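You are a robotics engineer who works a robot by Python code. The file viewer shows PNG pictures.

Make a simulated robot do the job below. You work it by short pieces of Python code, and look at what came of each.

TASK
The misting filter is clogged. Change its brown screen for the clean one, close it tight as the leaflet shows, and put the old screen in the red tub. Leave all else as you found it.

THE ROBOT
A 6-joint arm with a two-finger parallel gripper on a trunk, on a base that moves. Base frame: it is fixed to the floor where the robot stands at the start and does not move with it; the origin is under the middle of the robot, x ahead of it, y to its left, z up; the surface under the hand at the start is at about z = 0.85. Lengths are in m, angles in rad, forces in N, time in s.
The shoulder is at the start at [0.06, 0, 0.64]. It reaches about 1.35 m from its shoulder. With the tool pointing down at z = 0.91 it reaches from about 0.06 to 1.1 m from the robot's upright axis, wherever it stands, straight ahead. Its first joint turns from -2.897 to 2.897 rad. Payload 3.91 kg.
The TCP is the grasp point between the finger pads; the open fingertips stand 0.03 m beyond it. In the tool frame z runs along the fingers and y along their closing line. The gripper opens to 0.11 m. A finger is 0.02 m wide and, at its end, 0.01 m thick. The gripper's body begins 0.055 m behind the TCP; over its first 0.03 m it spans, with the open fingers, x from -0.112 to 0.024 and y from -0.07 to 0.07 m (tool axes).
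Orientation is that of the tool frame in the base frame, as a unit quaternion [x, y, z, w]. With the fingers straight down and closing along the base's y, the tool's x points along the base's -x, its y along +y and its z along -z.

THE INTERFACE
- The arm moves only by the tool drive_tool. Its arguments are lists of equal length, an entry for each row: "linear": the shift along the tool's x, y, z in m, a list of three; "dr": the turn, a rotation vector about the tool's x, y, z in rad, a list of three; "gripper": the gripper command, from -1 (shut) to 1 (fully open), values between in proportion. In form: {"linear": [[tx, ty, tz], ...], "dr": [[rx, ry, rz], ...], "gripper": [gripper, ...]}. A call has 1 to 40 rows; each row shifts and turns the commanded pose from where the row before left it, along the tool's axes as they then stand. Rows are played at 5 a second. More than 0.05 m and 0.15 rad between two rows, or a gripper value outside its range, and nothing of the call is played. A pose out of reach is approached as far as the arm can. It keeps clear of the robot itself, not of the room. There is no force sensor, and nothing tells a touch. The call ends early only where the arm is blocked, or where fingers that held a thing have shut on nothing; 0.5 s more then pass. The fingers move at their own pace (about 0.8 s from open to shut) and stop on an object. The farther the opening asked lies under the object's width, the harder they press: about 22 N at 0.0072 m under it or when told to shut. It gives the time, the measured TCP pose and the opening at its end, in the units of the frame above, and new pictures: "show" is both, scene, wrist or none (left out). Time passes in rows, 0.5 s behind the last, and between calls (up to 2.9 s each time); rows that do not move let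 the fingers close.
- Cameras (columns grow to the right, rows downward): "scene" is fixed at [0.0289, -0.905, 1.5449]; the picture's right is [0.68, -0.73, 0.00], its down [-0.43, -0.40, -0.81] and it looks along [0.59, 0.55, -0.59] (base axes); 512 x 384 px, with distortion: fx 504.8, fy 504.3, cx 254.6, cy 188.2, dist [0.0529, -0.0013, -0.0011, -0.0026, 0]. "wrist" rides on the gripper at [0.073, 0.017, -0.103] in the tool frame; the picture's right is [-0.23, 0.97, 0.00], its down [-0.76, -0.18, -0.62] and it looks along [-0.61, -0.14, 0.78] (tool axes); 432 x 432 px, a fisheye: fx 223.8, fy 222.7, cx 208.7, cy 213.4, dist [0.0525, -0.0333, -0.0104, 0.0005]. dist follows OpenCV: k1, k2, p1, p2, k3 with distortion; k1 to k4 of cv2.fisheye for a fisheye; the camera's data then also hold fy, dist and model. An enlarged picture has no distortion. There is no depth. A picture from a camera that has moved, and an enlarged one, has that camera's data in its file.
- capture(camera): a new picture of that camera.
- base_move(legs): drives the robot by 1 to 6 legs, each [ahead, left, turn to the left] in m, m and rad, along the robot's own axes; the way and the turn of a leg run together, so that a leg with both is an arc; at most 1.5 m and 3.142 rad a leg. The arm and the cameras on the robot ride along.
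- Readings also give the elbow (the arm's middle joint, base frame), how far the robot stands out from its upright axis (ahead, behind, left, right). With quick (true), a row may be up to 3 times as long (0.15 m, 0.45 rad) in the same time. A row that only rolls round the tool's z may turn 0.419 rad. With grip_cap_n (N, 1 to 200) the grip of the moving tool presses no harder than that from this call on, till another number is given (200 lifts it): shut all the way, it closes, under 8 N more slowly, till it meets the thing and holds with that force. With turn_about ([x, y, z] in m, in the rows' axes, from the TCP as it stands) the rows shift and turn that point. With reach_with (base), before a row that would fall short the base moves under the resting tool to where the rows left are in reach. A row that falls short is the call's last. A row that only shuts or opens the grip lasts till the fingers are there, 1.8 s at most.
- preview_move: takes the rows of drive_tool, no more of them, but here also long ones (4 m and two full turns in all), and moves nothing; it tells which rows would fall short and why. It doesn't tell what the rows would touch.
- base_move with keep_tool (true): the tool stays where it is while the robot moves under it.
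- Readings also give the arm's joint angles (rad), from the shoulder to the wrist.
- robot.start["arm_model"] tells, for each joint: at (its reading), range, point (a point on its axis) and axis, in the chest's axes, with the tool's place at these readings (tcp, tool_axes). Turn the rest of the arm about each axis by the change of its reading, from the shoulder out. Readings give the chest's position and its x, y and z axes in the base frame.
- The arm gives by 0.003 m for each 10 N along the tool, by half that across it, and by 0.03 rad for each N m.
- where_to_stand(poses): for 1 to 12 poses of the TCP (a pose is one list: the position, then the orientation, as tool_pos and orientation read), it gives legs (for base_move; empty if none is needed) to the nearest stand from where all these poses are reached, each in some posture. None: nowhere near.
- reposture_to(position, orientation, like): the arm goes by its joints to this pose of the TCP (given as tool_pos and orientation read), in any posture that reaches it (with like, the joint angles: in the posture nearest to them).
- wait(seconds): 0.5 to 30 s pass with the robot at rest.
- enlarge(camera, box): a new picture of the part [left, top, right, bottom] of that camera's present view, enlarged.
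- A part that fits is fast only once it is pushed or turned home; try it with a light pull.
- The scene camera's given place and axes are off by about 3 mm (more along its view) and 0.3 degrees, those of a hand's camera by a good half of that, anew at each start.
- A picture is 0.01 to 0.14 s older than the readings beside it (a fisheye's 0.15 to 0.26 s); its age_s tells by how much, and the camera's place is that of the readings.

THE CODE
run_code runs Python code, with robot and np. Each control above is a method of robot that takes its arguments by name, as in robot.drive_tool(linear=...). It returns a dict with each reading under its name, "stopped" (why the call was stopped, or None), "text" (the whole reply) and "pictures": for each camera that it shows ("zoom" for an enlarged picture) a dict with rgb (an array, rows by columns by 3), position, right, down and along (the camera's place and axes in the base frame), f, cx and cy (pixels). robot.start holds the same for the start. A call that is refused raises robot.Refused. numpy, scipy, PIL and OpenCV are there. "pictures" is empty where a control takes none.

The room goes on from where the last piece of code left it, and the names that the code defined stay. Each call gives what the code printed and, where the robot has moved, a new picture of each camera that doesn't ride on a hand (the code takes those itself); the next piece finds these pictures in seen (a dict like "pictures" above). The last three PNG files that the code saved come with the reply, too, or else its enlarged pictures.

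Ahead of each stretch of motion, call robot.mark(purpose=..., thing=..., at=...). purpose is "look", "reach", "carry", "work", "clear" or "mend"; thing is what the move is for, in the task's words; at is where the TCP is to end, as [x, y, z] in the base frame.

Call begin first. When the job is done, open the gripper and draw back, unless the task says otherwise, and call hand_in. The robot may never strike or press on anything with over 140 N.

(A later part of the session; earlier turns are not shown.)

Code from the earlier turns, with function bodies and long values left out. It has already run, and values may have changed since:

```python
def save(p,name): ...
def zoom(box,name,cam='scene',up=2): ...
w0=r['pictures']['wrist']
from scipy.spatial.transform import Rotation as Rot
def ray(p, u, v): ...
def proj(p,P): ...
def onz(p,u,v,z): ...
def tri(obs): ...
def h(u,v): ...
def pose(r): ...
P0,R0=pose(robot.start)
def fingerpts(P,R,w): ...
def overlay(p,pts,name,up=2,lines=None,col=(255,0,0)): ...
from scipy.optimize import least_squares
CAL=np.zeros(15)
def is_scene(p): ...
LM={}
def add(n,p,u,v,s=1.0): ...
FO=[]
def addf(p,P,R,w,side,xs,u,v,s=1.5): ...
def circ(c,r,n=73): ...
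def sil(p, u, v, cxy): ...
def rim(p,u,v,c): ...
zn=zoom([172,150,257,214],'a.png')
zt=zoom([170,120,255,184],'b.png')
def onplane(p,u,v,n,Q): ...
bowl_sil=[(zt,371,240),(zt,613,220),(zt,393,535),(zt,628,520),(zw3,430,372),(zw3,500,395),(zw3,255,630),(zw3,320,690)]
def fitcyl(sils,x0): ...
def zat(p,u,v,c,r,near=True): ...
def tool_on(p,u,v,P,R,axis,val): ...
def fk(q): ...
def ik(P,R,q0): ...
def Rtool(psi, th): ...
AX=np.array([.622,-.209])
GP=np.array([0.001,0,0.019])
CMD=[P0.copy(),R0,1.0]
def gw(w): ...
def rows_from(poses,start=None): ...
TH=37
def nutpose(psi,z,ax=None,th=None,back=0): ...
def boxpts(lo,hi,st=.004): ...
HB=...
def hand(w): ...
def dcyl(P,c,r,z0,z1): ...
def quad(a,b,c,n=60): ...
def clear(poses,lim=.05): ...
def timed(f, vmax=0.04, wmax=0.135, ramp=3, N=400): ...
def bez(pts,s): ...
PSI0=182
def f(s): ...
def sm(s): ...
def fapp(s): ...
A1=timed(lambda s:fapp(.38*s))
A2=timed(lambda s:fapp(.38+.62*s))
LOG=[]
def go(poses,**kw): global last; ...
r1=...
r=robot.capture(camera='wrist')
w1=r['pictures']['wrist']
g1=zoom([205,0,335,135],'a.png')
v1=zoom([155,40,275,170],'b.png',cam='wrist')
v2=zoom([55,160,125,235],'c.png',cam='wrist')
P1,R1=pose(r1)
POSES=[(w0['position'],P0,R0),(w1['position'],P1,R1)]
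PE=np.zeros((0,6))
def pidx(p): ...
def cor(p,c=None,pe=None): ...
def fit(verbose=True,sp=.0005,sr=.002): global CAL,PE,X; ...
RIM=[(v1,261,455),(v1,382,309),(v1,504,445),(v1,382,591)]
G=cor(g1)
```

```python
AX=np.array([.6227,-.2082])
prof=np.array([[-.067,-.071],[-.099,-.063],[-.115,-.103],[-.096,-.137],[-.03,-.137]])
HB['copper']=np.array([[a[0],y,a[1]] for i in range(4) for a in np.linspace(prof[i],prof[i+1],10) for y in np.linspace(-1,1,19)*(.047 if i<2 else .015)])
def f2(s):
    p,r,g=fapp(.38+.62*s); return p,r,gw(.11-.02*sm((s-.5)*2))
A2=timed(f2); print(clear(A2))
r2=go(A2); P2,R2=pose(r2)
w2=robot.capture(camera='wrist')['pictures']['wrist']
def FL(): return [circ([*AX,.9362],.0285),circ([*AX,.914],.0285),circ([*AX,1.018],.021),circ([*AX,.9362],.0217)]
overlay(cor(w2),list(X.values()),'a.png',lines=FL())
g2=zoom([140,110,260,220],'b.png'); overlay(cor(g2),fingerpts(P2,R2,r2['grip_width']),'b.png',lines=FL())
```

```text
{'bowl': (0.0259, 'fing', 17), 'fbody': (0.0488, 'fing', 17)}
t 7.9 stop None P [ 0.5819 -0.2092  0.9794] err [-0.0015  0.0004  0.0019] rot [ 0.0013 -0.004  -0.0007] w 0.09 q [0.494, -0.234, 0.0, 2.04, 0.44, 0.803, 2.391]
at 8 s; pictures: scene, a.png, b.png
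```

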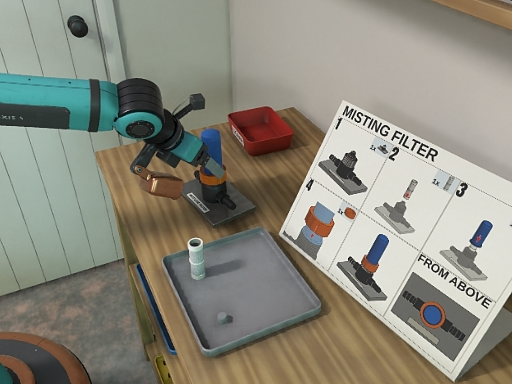

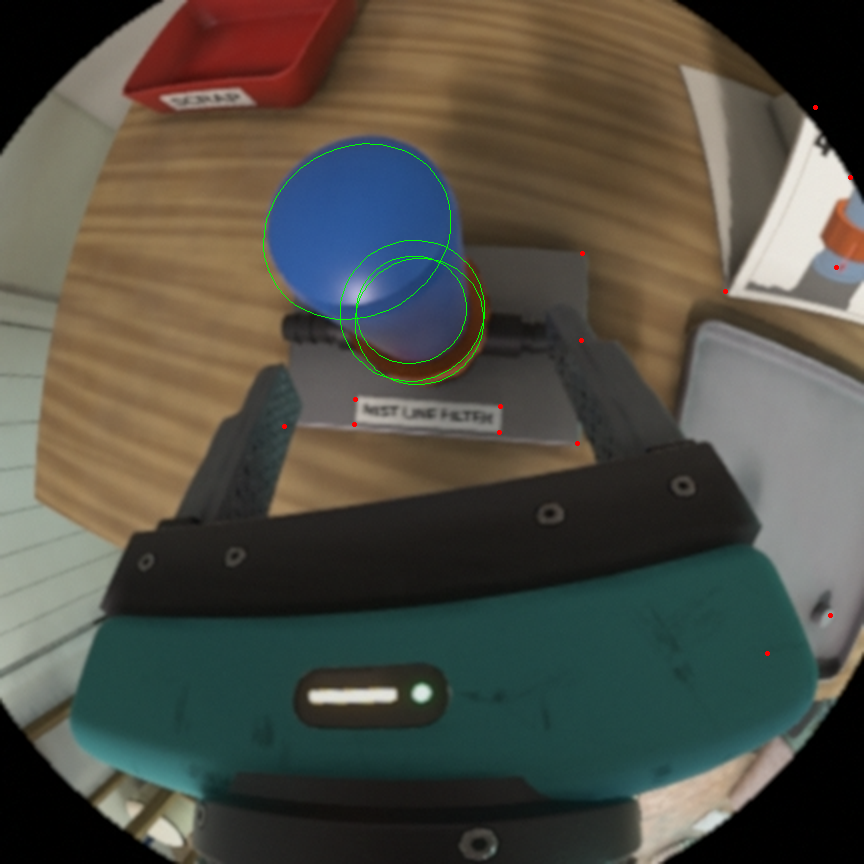

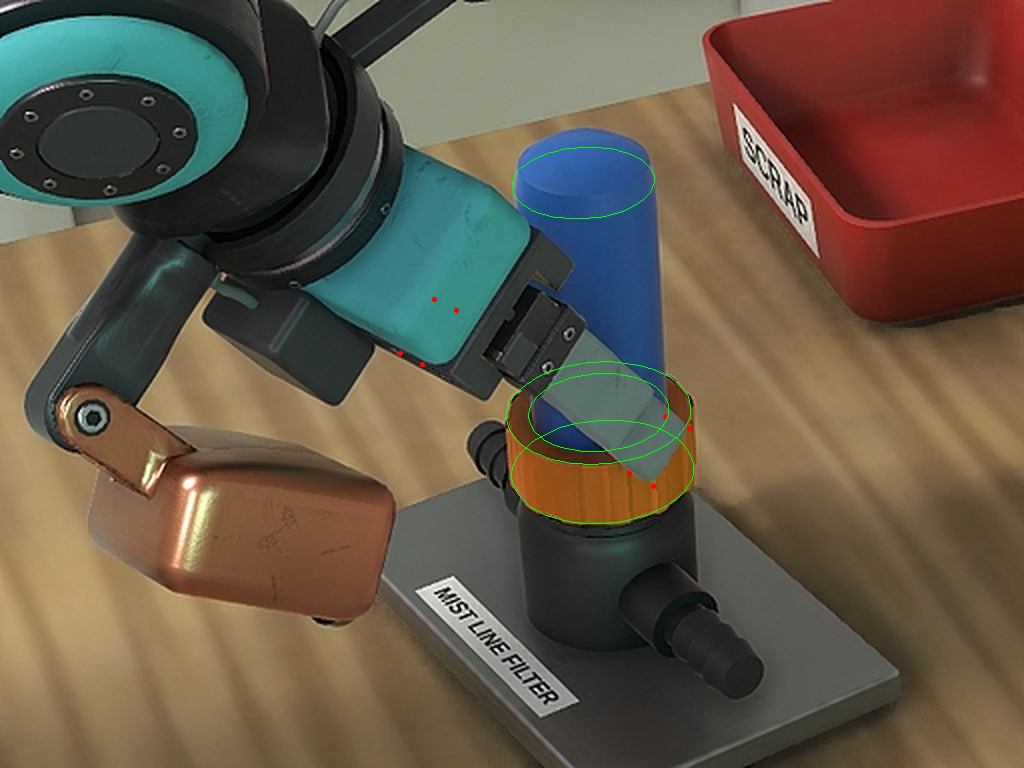

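```python
v3=zoom([160,115,270,225],'a.png',cam='wrist')
v4=zoom([120,55,250,185],'b.png',cam='wrist')
v5=zoom([340,60,432,170],'c.png',cam='wrist')
```

```text
at 8 s; pictures: a.png, b.png, c.png
```

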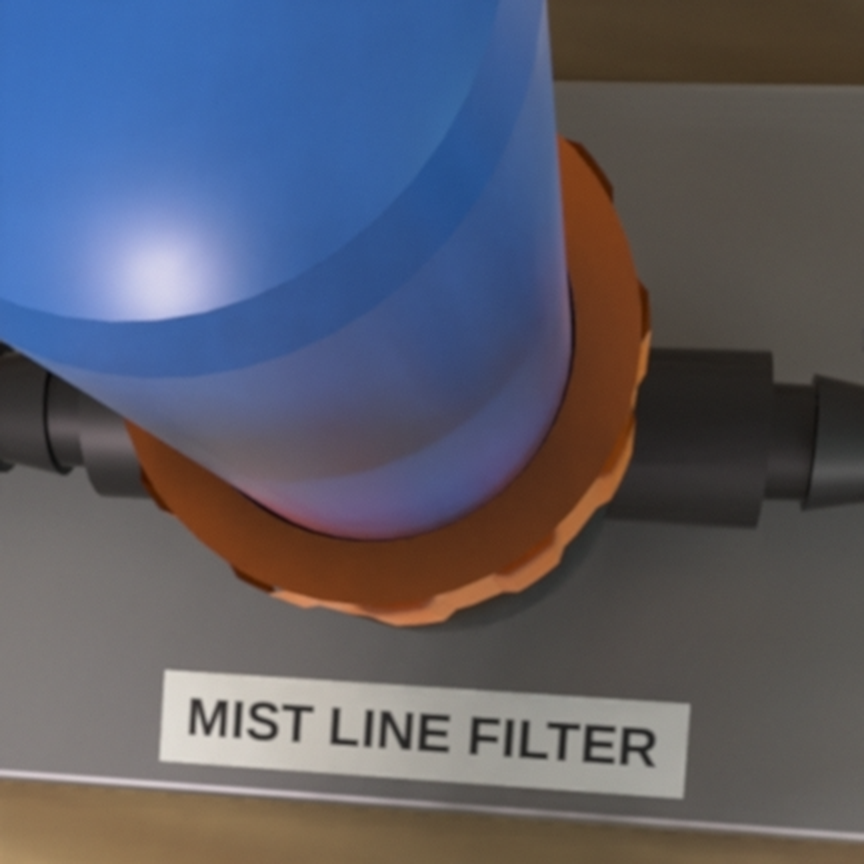

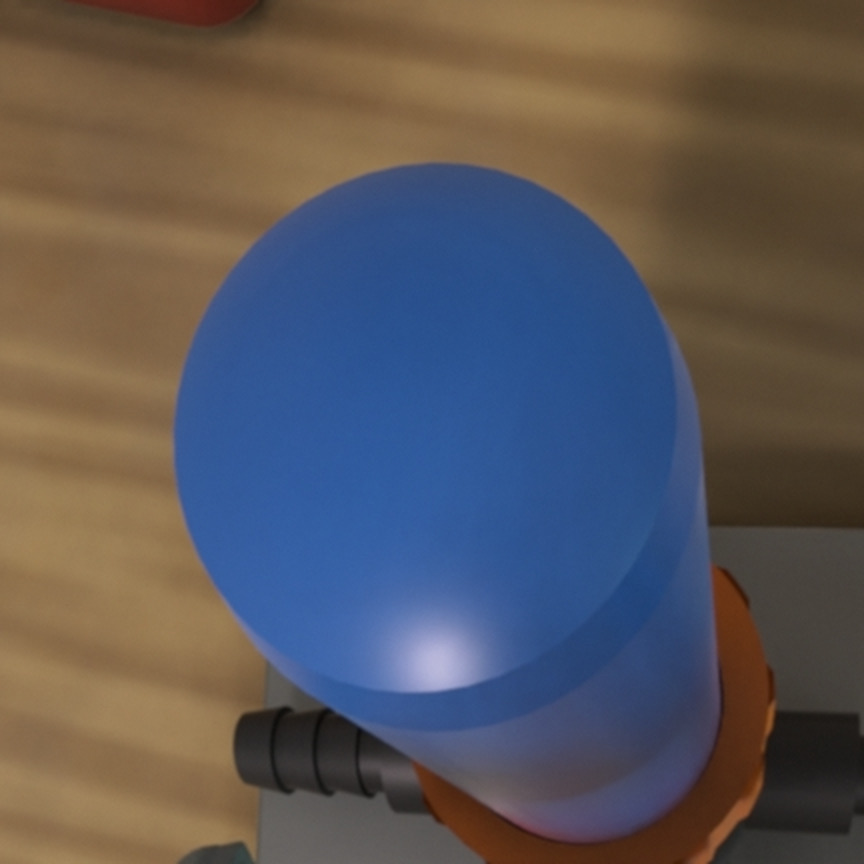

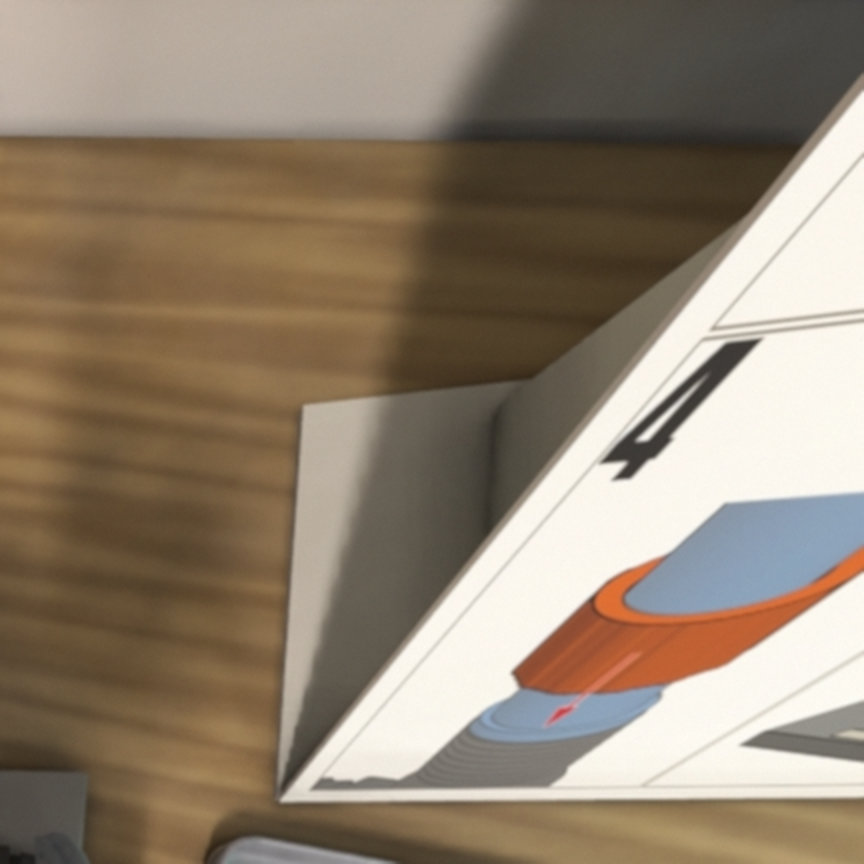

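```python
POSES.append((w2['position'],P2,R2))
add('l1',v3,683,799);add('l2',v3,690,703);add('l3',v3,159,760);add('l4',v3,165,670)
add('x0',v5,708,334,1.5);add('bl1',v5,724,505,1.5);add('arr',v5,546,726,1.5);add('x2',v5,643,785,2);add('lc',v5,278,802,2);add('pbr',v5,87,773,2)
o=fit()
bowl_sil+=[(v3,548,40),(v3,560,170),(v3,100,404),(v3,200,465)]
RIMa=[(v3,150,378),(v3,300,343),(v3,420,250),(zt,492,257),(zt,420,247),(zt,570,240)]+RIM   # r=R, z=z1
RIMb=[(v4,440,163),(v4,174,440),(v4,677,410),(v4,415,692),(v3,130,322),(zt,490,217),(zt,373,165),(zt,602,158)]
def fitbowl():
    def res(x):
        return [sil(p,u,v,x[:2])-x[2] for p,u,v in bowl_sil]+[rim(p,u,v,[x[0],x[1],x[3]])-x[2] for p,u,v in RIMa]+[rim(p,u,v,[x[0],x[1],x[5]])-x[4] for p,u,v in RIMb]
    oo=least_squares(res,[.622,-.209,.021,1.018,.0195,1.025],x_scale=.001); print(oo.x,oo.fun*1000); return oo.x
xb=fitbowl()
print('nut top by wrist',zat(v3,375,541,xb[:2],.0213),zat(v3,370,604,xb[:2],.0283),'scene',zat(zn,492,320,xb[:2],.0283),zat(zn,492,422,xb[:2],.0283))
```

```text
chi2 70.97821297743626 n 83
CAL [-0.0081  0.0001 -0.0003 -0.0001 -0.0048  0.0033  0.0012 -0.0024 -0.0011 -0.0033  0.0034  0.0009  0.0006 -0.0002  0.0001]
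sd  [0.0017 0.0018 0.0031 0.0018 0.0016 0.0018 0.0003 0.0005 0.0008 0.0016 0.0016 0.0016 0.0002 0.0001 0.0006]
[[ 0.0002 -0.0005  0.0001  0.0007  0.0013 -0.0025]
 [-0.0002 -0.0002 -0.0006 -0.002  -0.0018 -0.0021]
 [ 0.0001  0.0006  0.0006 -0.001   0.0008  0.0079]]
l1 [ 0.566  -0.2375  0.8632] [0.0005 0.0004 0.0011]
l2 [ 0.5798 -0.2404  0.8633] [0.0005 0.0004 0.0011]
l3 [ 0.5826 -0.1592  0.8633] [0.0005 0.0006 0.0011]
l4 [ 0.5961 -0.162   0.8633] [0.0005 0.0005 0.0011]
barb [ 0.6068 -0.2856  0.8814] [0.0006 0.0006 0.0012]
pfr [ 0.5536 -0.2797  0.8617] [0.0006 0.0006 0.0012]
pfl [ 0.5875 -0.116   0.8619] [0.0006 0.0008 0.0013]
pbr [ 0.6586 -0.3017  0.862 ] [0.0007 0.0006 0.0012]
x1 [ 0.6729 -0.5465  0.9733] [0.0007 0.0009 0.0008]
x0 [ 0.6959 -0.4157  0.9733] [0.0006 0.0006 0.0008]
x2 [ 0.6086 -0.5354  0.8606] [0.0007 0.001  0.0011]
arr [ 0.6351 -0.472   0.887 ] [0.0007 0.0008 0.001 ]
bl1 [ 0.673  -0.454   0.9458] [0.0006 0.0007 0.0009]
bl2 [ 0.6648 -0.5011  0.9459] [0.0007 0.0008 0.0009]
lc [ 0.6299 -0.394   0.8533] [0.0007 0.0007 0.0012]
scr [ 0.4415 -0.3571  0.9331] [0.0007 0.0006 0.0009]
peg [ 0.3976 -0.469   0.8659] [0.0009 0.0009 0.0011]
[ 0.6233 -0.2088  0.021   1.0169  0.0195  1.0237] [-0.2591  0.159  -0.0367  0.0768  0.1785  0.1914  0.1833  0.1694  0.0619  0.1729  0.1168  0.0635  0.088  -0.1522 -0.534   0.147  -0.5256  0.5633
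  0.2975  0.6507 -0.7013 -0.9111 -0.0966 -0.2453  0.1614 -0.0005  0.0639 -0.1525 -0.0806  0.3502]
nut top by wrist 0.931223786515695 0.9335212456408516 scene 0.9345276791335452 0.9123173721031612
at 8 s; pictures: none, as the robot has not moved
```

```python
def fit(verbose=True,sp=.0007,sr=.005):
    global CAL,X,PE,XB
    names=[n for n in LM if len(LM[n])>1]; K=len(POSES); b=15+6*K
    x0=np.concatenate([CAL,np.zeros(6*K)]+[tri([(cor(p),u,v) for p,u,v,s in LM[n]])[0] for n in names]+[[.622,-.209,.021,1.018,.0195,1.025]])
    sig=np.array([.003,.003,.005,.0052,.0052,.0052,.0018,.0018,.003,.003,.003,.003,.0007,.0004,.0007]+([sp]*3+[sr]*3)*K)
    def res(x):
        c=x[:15]; pe=x[15:b].reshape(K,6); r=[x[:b]/sig]; Xs={n:x[b+3*i:b+3+3*i] for i,n in enumerate(names)}; B=x[-6:]
        cache={}
        def cc(p):
            if id(p) not in cache: cache[id(p)]=cor(p,c,pe)
            return cache[id(p)]
        for n in names:
            for p,u,v,s in LM[n]: r.append((proj(cc(p),Xs[n])[0]-[u,v])/(s*.6))
        for p,P,R,w,side,xs,u,v,s in FO:
            i=[k for k in range(K) if np.linalg.norm(POSES[k][1]-P)<1e-6][0]
            Q=P+pe[i,:3]+(Rot.from_rotvec(pe[i,3:])*R).apply([xs*(0.01+c[13]),side*(w/2+c[12]),0.03+c[14]])
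            r.append((proj(cc(p),Q)[0]-[u,v])/(s*.6))
        zz=np.array([Xs[n][2] for n in ('l1','l2','l3','l4')]); r.append((zz-zz.mean())/0.0001)
        zz=np.array([Xs[n][2] for n in ('pfr','pfl','pbr')]); r.append((zz-zz.mean())/0.0005)
        r.append([(Xs['x0'][2]-Xs['x1'][2])/0.0002])
        for p,u,v in bowl_sil:
            q=cc(p); d=ray(q,*h(u,v))[:2]; d/=np.linalg.norm(d); o=B[:2]-q['position'][:2]; r.append([(abs(d[0]*o[1]-d[1]*o[0])-B[2])/.0002])
        for L,rr,z in ((RIMa,B[2],B[3]),(RIMb,B[4],B[5])):
            for p,u,v in L: r.append([(np.linalg.norm(onz(cc(p),*h(u,v),z)[:2]-B[:2])-rr)/(.0004 if is_scene(p) else .0002)])
        return np.concatenate(r)
    o=least_squares(res,x0,x_scale=0.001)
    CAL=o.x[:15]; PE=o.x[15:b].reshape(K,6); X={n:o.x[b+3*i:b+3+3*i] for i,n in enumerate(names)}; XB=o.x[-6:]
    C=np.linalg.inv(o.jac.T@o.jac); sd=np.sqrt(np.diag(C))
    if verbose:
        print('chi2',2*o.cost,'n',len(o.fun)-len(o.x)); print('CAL',CAL); print('sd ',sd[:15]); print(PE); print('bowl',XB,sd[-6:])
        for i,n in enumerate(names):
            if n in('l1','scr','peg','lc'): print(n,X[n],sd[b+3*i:b+3+3*i])
    return o
o=fit()
print('nut top by wrist',zat(v3,375,541,XB,.0213),zat(v3,370,604,XB,.0283),'scene',zat(zn,492,320,XB,.0283),zat(zn,492,422,XB,.0283))
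for k,(c,P,R) in enumerate(POSES): print('pose err in tool axes',R.inv().apply(PE[k,3:]))
print('bowl axis in tool frame now', R2.inv().apply(np.array([XB[0],XB[1],.926])-P2-PE[2,:3]))
```

```text
chi2 74.00529886117053 n 107
CAL [-0.0071  0.0001 -0.0016 -0.0002 -0.0057  0.0013  0.0016 -0.0018 -0.0008 -0.0006  0.0018  0.002   0.0005 -0.0002 -0.    ]
sd  [0.002  0.0019 0.0033 0.0019 0.0019 0.0019 0.0004 0.0005 0.0008 0.0021 0.002  0.0017 0.0002 0.0001 0.0006]
[[ 0.0001 -0.0002 -0.      0.0003 -0.0013  0.0015]
 [-0.     -0.0007 -0.0006 -0.001  -0.0027  0.0001]
 [ 0.0002  0.0007  0.0007 -0.0006  0.0017  0.0143]]
bowl [ 0.623  -0.2087  0.021   1.0167  0.0196  1.0234] [0.0005 0.0005 0.0001 0.0008 0.0001 0.0008]
l1 [ 0.566  -0.2374  0.8626] [0.0006 0.0006 0.0011]
lc [ 0.6305 -0.3938  0.8526] [0.0009 0.0008 0.0013]
scr [ 0.4416 -0.3573  0.9325] [0.0008 0.0007 0.001 ]
peg [ 0.3979 -0.4693  0.865 ] [0.0011 0.001  0.0012]
nut top by wrist 0.9317856502954242 0.9344194960911918 scene 0.9342038377487214 0.9119590744232752
pose err in tool axes [-0.0003 -0.0013 -0.0016]
pose err in tool axes [-0.002  -0.002  -0.0006]
pose err in tool axes [ 0.0082 -0.0017 -0.0117]
bowl axis in tool frame now [-0.0001  0.0017  0.0678]
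at 8 s; pictures: none, as the robot has not moved
```

```python
CMD[0]=CMD[0]+[-.0013,0.0002,.0021]; CMD[1]=Rot.from_rotvec([-.001,-.003,0])*CMD[1]
AX=np.array([.623,-.209]); ZN=.925
def FL(dz=0): return [circ([*XB[:2],.9343+dz],.0285),circ([*XB[:2],.912+dz],.0285),circ([*XB[:2],XB[3]],.021),circ([*XB[:2],.9343+dz],.0217)]
def line(P,R=None,g=None,**kw):
    a,Ra,ga=CMD[0].copy(),CMD[1],CMD[2]; R=Ra if R is None else R; g=ga if g is None else g; dv=(R*Ra.inv()).as_rotvec()
    return timed(lambda s:(a+(np.array(P)-a)*s,Rot.from_rotvec(dv*s)*Ra,ga+(g-ga)*s),**kw)
Pg,Rg=nutpose(PSI0,ZN,ax=AX+[0,-.0005])
robot.mark(purpose='reach',thing='orange ring nut of the filter',at=Pg.tolist())
r3=go(line(Pg,Rg,gw(.074),vmax=.018,ramp=2)+[(Pg,Rg,-1)])
def look(sbox=[160,130,270,225],wbox=[110,100,310,290],L=None):
    global gs,gv
    gs=zoom(sbox,'a.png'); gv=zoom(wbox,'b.png',cam='wrist')
    if L is not None: overlay(cor(gs),[X[k] for k in ('l1','l2','l3','l4','pfr','pfl','pbr')],'a.png',lines=L); overlay(cor(gv),None,'b.png',lines=L)
    return gs,gv
k3=look(L=FL())
```

```text
t 10.2 stop None P [ 0.6132 -0.2095  0.938 ] err [ 0.0024  0.0004 -0.0016] rot [ 0.0031  0.0004 -0.0001] w 0.0573 q [0.466, -0.173, 0.0, 2.063, 0.461, 0.723, 2.374]
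at 10 s; pictures: scene, a.png, b.png
```

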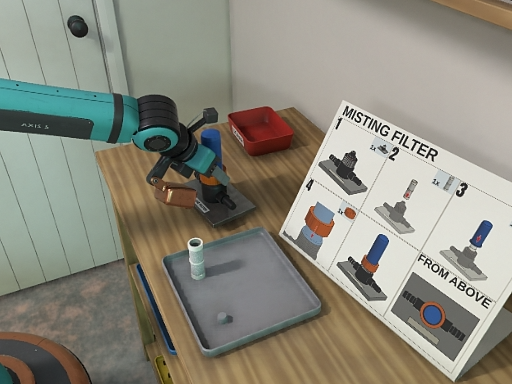

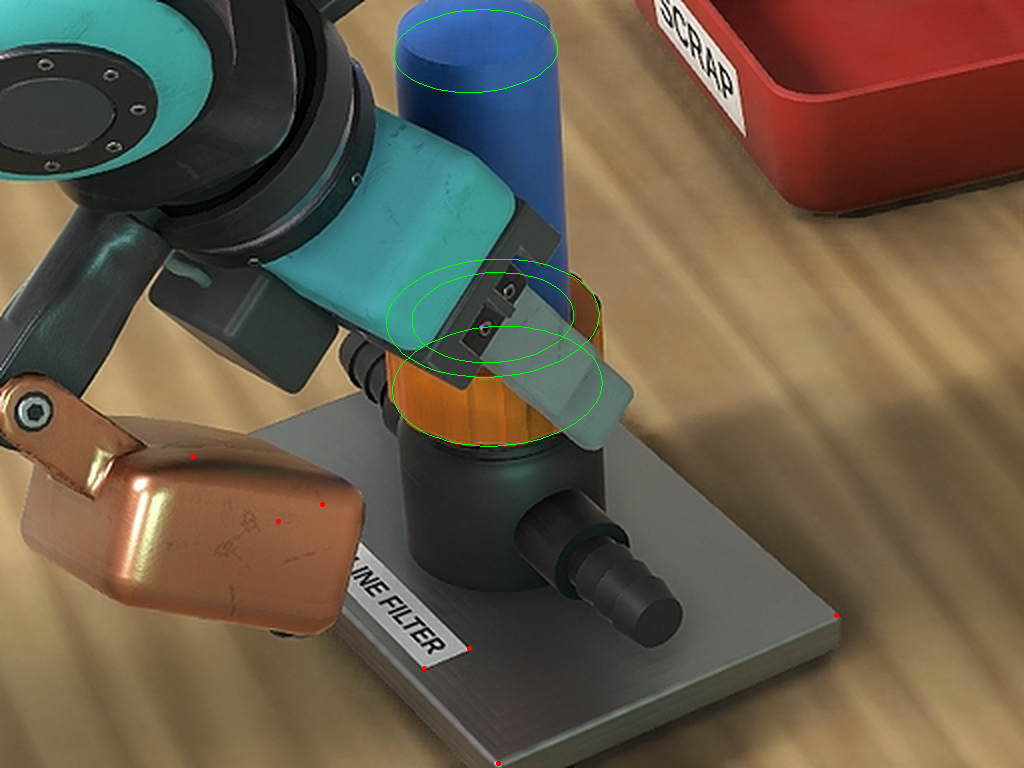

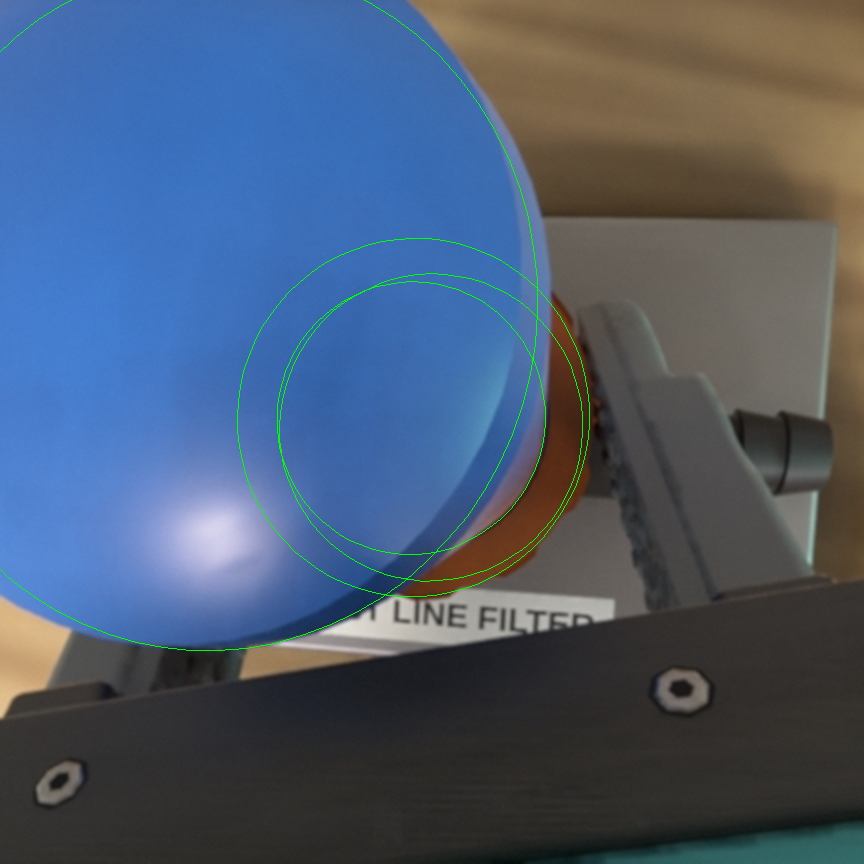

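```python
P3,R3=pose(r3); v=cor(k3[1])
def fitcirc(p,uvs,r,z=None,x0=(.623,-.209,1.0)):
    if z is None:
        o=least_squares(lambda x:[np.linalg.norm(onz(p,*h(u,v),x[2])[:2]-x[:2])-r for u,v in uvs],x0,x_scale=.001); return o.x,o.fun*1000
    o=least_squares(lambda x:[np.linalg.norm(onz(p,*h(u,v),z)[:2]-x[:2])-r for u,v in uvs],x0[:2],x_scale=.001); return np.array([*o.x,z]),o.fun*1000
print(fitcirc(v,[(0,596),(100,638),(210,649),(300,635),(552,290)],.021,z=1.0167))
print(fitcirc(v,[(546,410),(535,462),(500,518),(462,545)],.0213,z=.9343))
print('l2',onz(v,*h(614,600),X['l2'][2])-X['l2'],'pbr',onz(v,*h(836,225),X['pbr'][2])-X['pbr'])
print(R3.inv().apply(np.array([.623,-.2087,.924])-P3))
```

```text
(array([ 0.6227, -0.2087,  1.0167]), array([ 1.0728,  0.0809, -0.4696, -0.4363,  0.8402]))
(array([ 0.6228, -0.2089,  0.9343]), array([ 0.2996, -0.3211, -0.1248,  0.2315]))
l2 [-0.0003 -0.0009  0.    ] pbr [-0.0003 -0.0013  0.    ]
[-0.0006 -0.0004  0.0171]
at 10 s; pictures: none, as the robot has not moved
```

```python
CMD[0]=CMD[0]+[.0017,.0001,-.001]; CMD[1]=Rot.from_rotvec([.001,0,0])*CMD[1]
AX=np.array([.623,-.2088]); PSI=PSI0
def swing(deg,dz=0,g=None,start=None,wmax=.12,ramp=3):
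    P,R,g0=CMD if start is None else start; P=P.copy(); g=g0 if g is None else g; c=np.array([*AX,0])
    def f(s):
        D=Rot.from_euler('z',deg*s,degrees=True); return c+D.apply(P-c)+[0,0,dz*s],D*R,g
    return timed(f,wmax=wmax,ramp=ramp)
sw=swing(60,.0005,wmax=.1); print(clear(sw))
robot.mark(purpose='work',thing='orange ring nut of the filter',at=sw[-1][0].tolist())
r4=go(sw); PSI+=60
k4=look(L=FL())
```

```text
{'bowl': (-0.0203, 'fing', 13), 'fbody': (0.0026, 'fing', 0), 'barbs': (0.0136, 'fing', 0)}
t 13.4 stop None P [ 0.6178 -0.2186  0.9395] err [-0.0008 -0.0002  0.0004] rot [ 0.003   0.0021 -0.0042] w 0.0573 q [0.581, 0.023, 0.0, 1.862, 0.658, 1.374, 1.309]
at 13 s; pictures: scene, a.png, b.png
```

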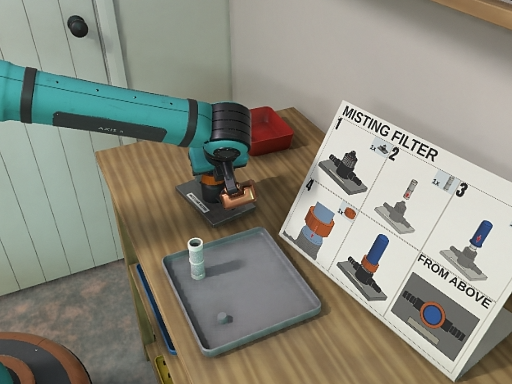

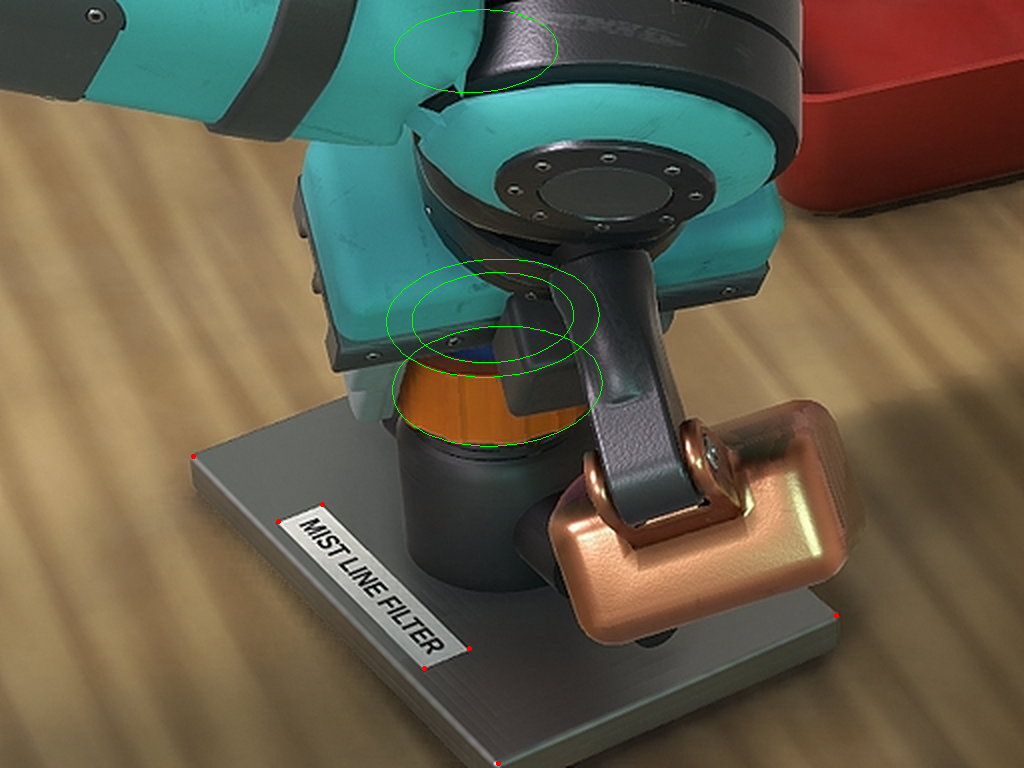

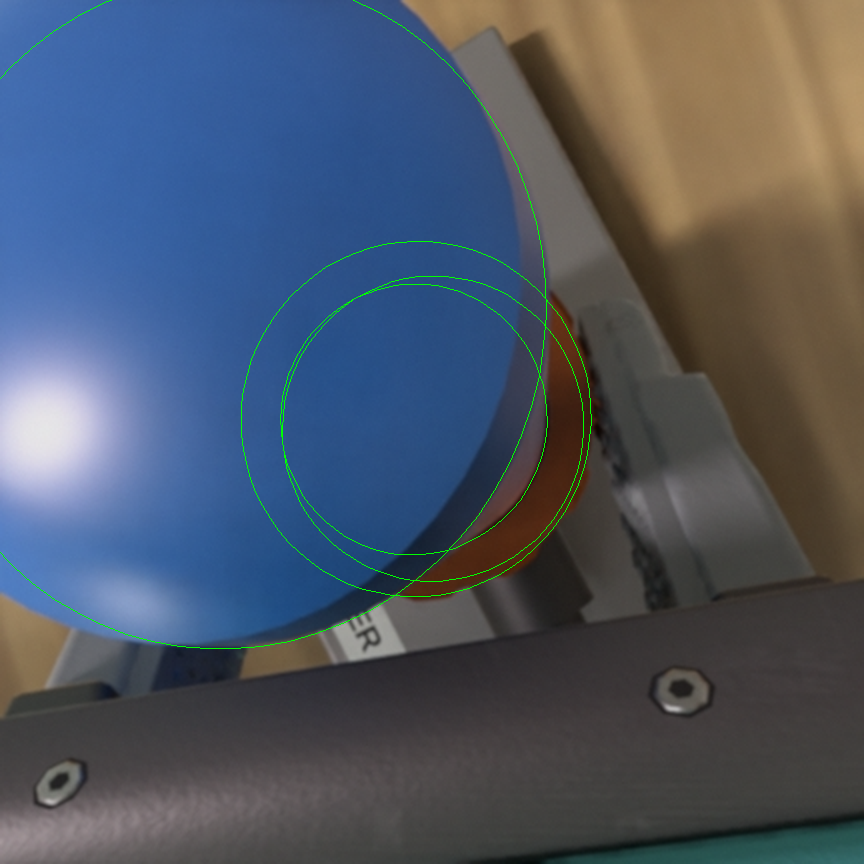

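```python
def held(ps,w): return [(p,r,gw(w)) for p,r,g in ps]
sw=swing(265,.003*265/360,wmax=.125); c=clear(held(sw,.058)); print(len(sw),c)
print(robot.preview_move(**rows_from(sw[1::2]))['text'])
if len(sw)>40: sw=swing(265,.003*265/360,wmax=.13)
print(len(sw))
robot.mark(purpose='work',thing='orange ring nut of the filter',at=sw[-1][0].tolist())
r5=go(sw); PSI+=265
k5=look(sbox=[172,150,257,214],L=FL())
```

```text
40 {'bowl': (0.0035, 'body', 0), 'fbody': (0.0032, 'fing', 1), 'barbs': (0.0141, 'fing', 1), 'leaf': (0.0336, 'copper', 4)}
every row is in reach
40
t 22.0 stop None P [ 0.6129 -0.2029  0.9406] err [-0.0009  0.0007 -0.0007] rot [ 0.0017  0.0001 -0.0007] w 0.0573 q [0.297, -0.192, 0.0, 2.073, -0.274, 0.653, -2.693]
at 22 s; pictures: scene, a.png, b.png
```

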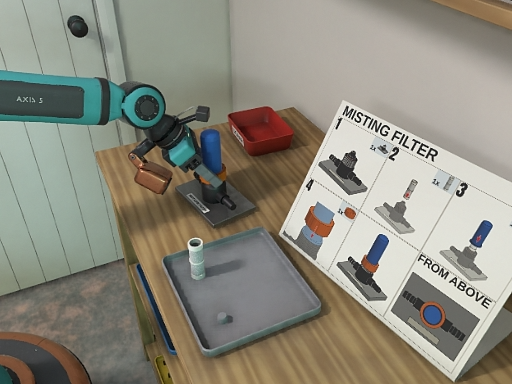

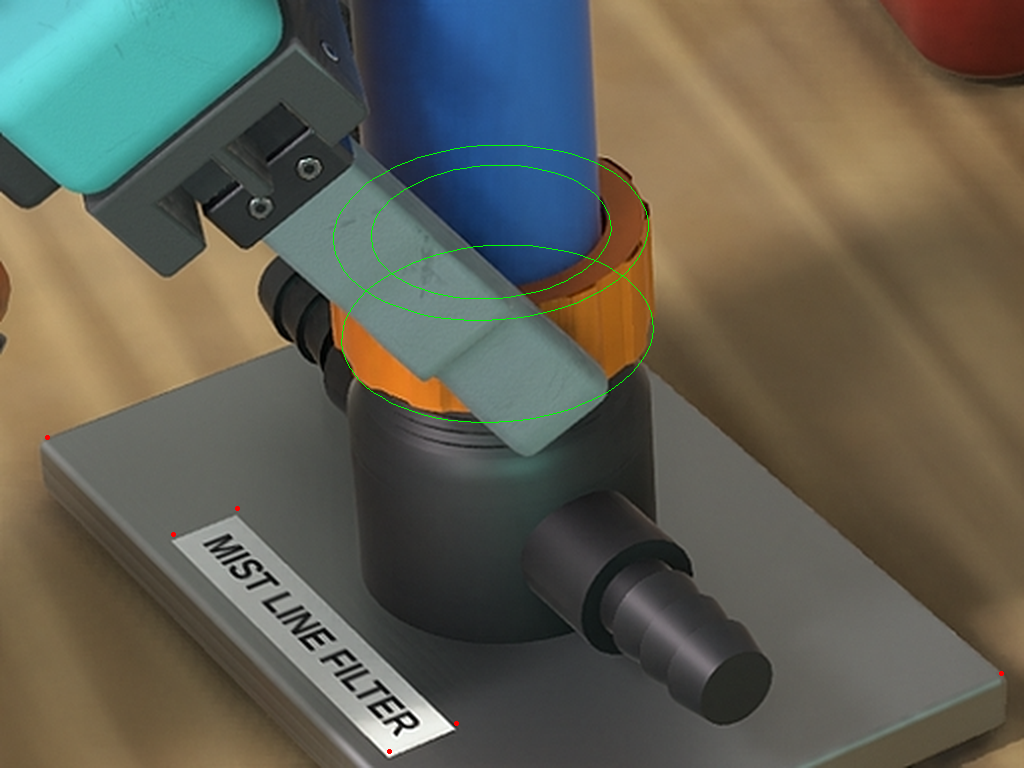

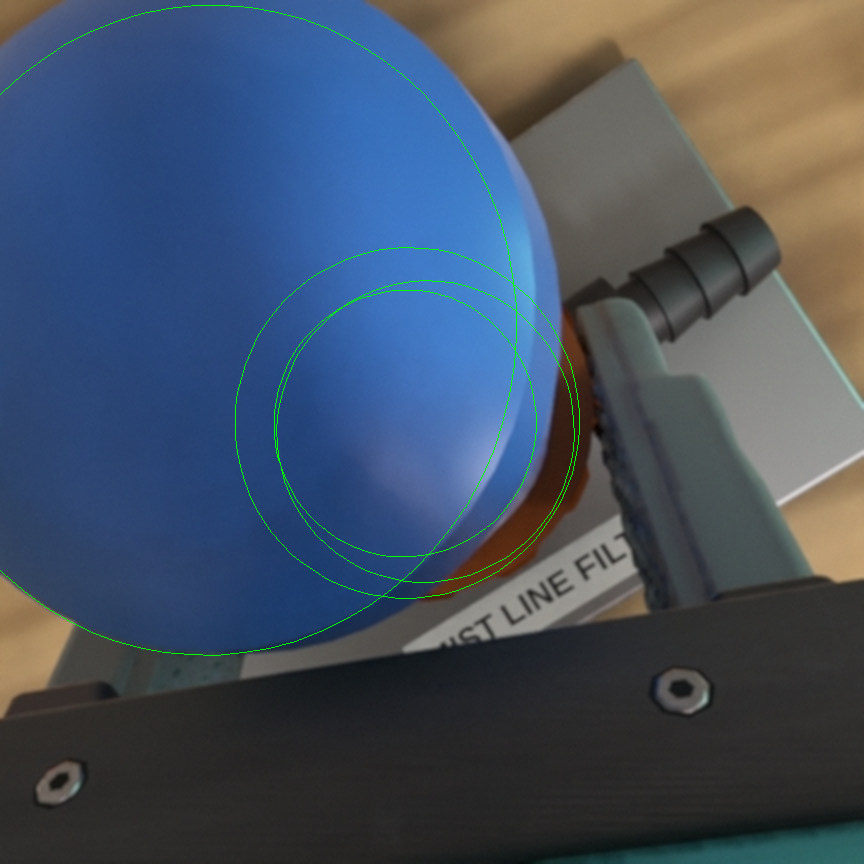

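```python
Pup=CMD[0]+[0,0,.003]
robot.mark(purpose='work',thing='orange ring nut of the filter',at=Pup.tolist())
r6=go([(Pup,CMD[1],-1)])
k6=look(sbox=[172,150,257,214],L=FL())
```

```text
t 22.5 stop None P [ 0.6134 -0.2031  0.9409] err [-0.0004  0.0005 -0.0034] rot [ 0.0022  0.0085 -0.0015] w 0.0573 q [0.297, -0.19, 0.0, 2.068, -0.271, 0.66, -2.698]
at 22 s; pictures: scene, a.png, b.png
```

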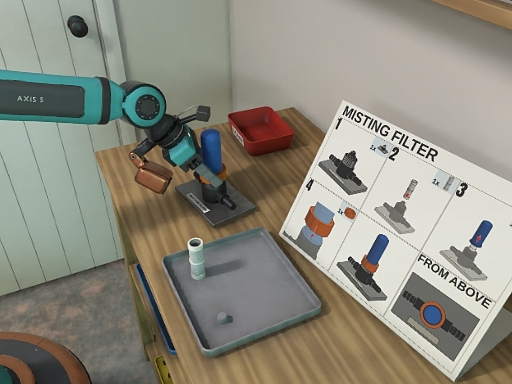

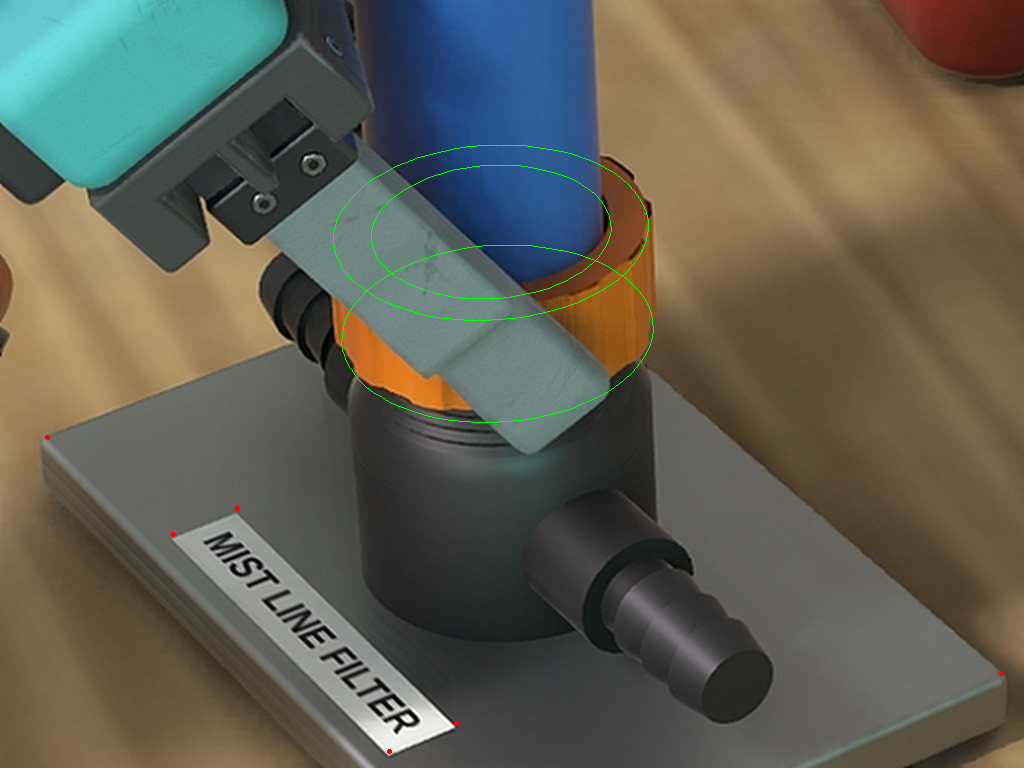

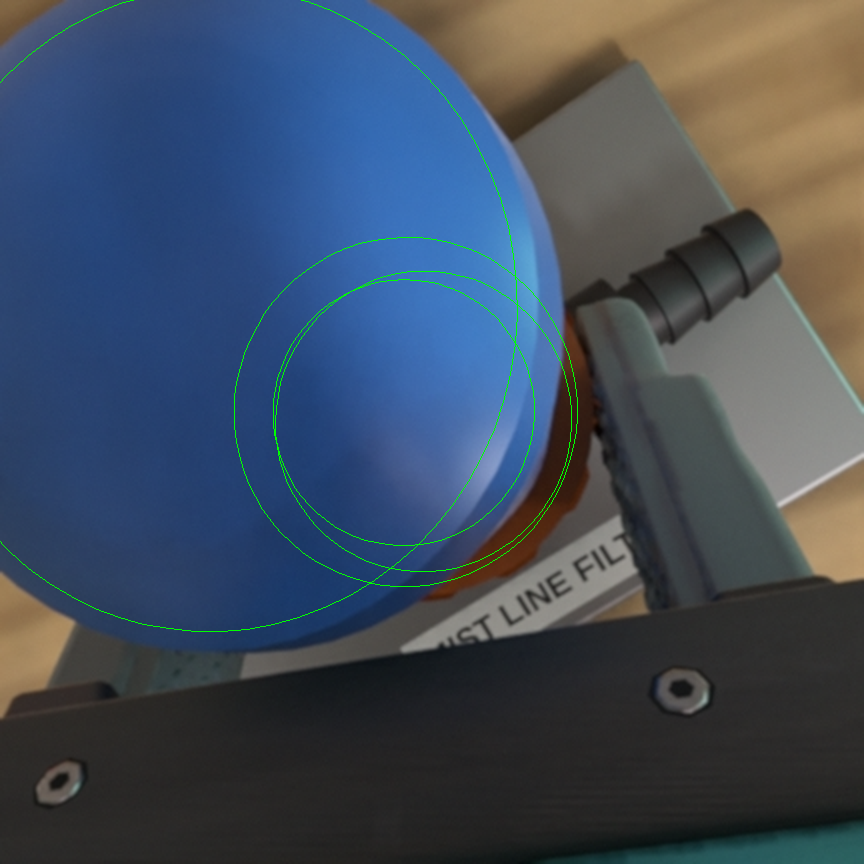

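```python
def edgefit_plate(p):
    pass
# plate shift from the label corners in the last picture
S=cor(k6[0]); S0=cor(zn)
for a,b in (((171,541),(175,537)),((387,757),(390,752)),((453,729),(456,725)),((1003,677),(1005,673))):
    print(onz(S,*h(*a),.8626)-onz(S0,*h(*b),.8626))
AX=np.array([.6223,-.2093])
def swingback(psi0,psi1,z1,w=.08,out=.007):
    Pa,Ra=CMD[0].copy(),CMD[1]; pn,rn=nutpose(psi0,z1); dp=Pa-pn; dr=(Ra*rn.inv()).as_rotvec()
    def f(s):
        k=sm(s/.12)*sm((1-s)/.12); p,r=nutpose(psi0+(psi1-psi0)*s,z1,back=out*k); e=1-sm(s/.12)
        return p+dp*e,Rot.from_rotvec(dr*e)*r,gw(w)
    return timed(f,wmax=.145)
CMDs=[CMD[0]-[0,0,.003],CMD[1],gw(.08)]
keep=list(CMD); CMD[:]=CMDs
sb=swingback(PSI,174,.9272); CMD[:]=keep
print(len(sb),clear(sb))
robot.mark(purpose='reach',thing='orange ring nut of the filter',at=sb[-1][0].tolist())
allp=[(CMDs[0],CMDs[1],-1),tuple(CMDs)]+sb
r7=go(allp); PSI=174
k7=look(sbox=[160,120,270,225],L=FL(.003))
```

```text
[-0.0013 -0.0004  0.    ]
[-0.0013 -0.0007  0.    ]
[-0.0012 -0.0005  0.    ]
[-0.0011 -0.0005  0.    ]
43 {'bowl': (0.0033, 'body', 0), 'fbody': (0.0129, 'fing', 0), 'barbs': (0.0163, 'fing', 0), 'leaf': (0.0298, 'copper', 25)}
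t 31.2 stop None P [ 0.6075 -0.2158  0.9492] err [-0.0004  0.0001  0.0026] rot [0.0032 0.001  0.0006] w 0.0805 q [0.553, -0.124, 0.0, 1.998, 0.649, 0.979, 1.868]
t 32.7 stop None P [ 0.6096 -0.2097  0.9431] err [-0.0005 -0.0017  0.0013] rot [0.0022 0.0041 0.0041] w 0.0805 q [0.433, -0.192, 0.0, 2.07, 0.319, 0.67, 2.62]
at 33 s; pictures: scene, a.png, b.png
```

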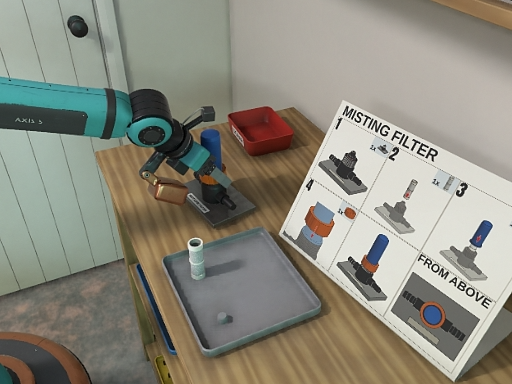

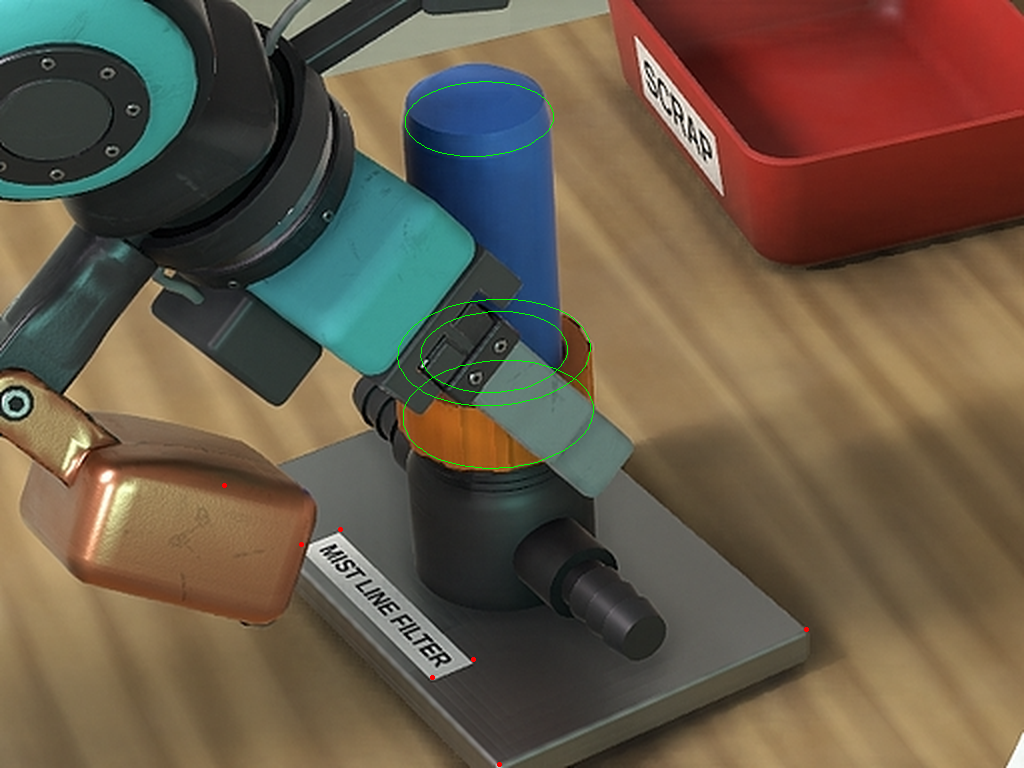

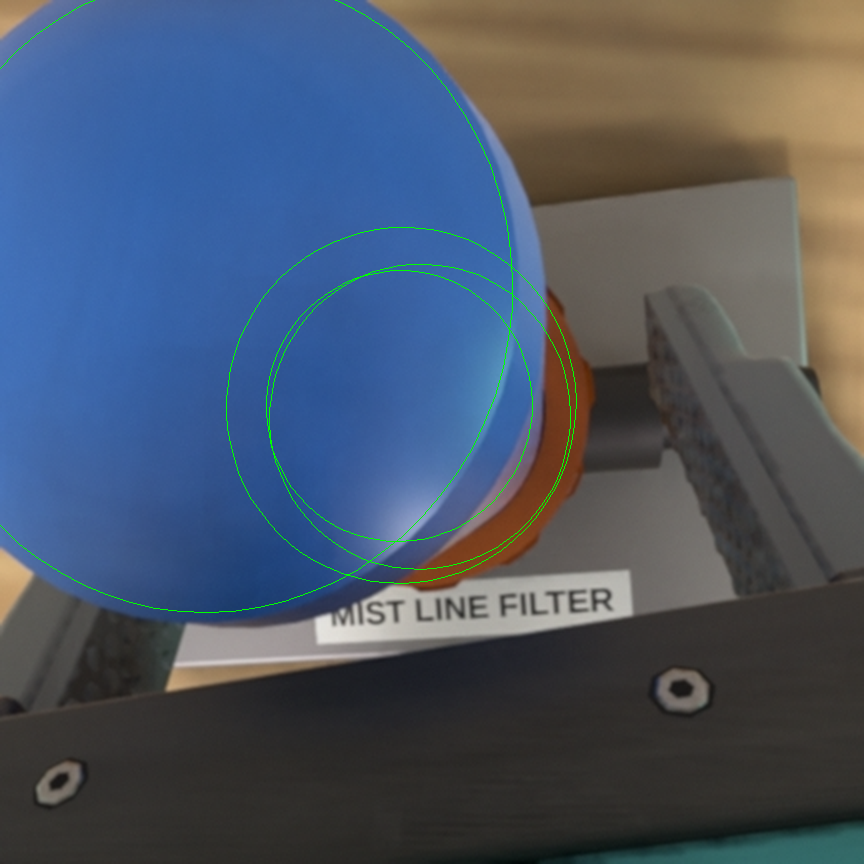

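```python
AX=np.array([.6219,-.2092])
def FL(dz=0): return [circ([*AX,.9343+dz],.0285),circ([*AX,.912+dz],.0285),circ([*AX,XB[3]],.021),circ([*AX,.9343+dz],.0217)]
sw=swing(196,.003*196/360+.001,g=-1)
robot.mark(purpose='work',thing='orange ring nut of the filter',at=nutpose(509,.931)[0].tolist())
r8=go([(CMD[0],CMD[1],-1)]+sw); PSI+=196
k8=look(sbox=[172,150,257,214],L=FL(.0043))
```

```text
t 40.2 stop None P [ 0.6327 -0.207   0.9459] err [-0.0008  0.0001  0.0015] rot [-0.0023 -0.0006  0.0015] w 0.0578 q [0.262, 0.22, 0.0, 1.611, -0.272, 1.895, -0.445]
at 40 s; pictures: scene, a.png, b.png
```

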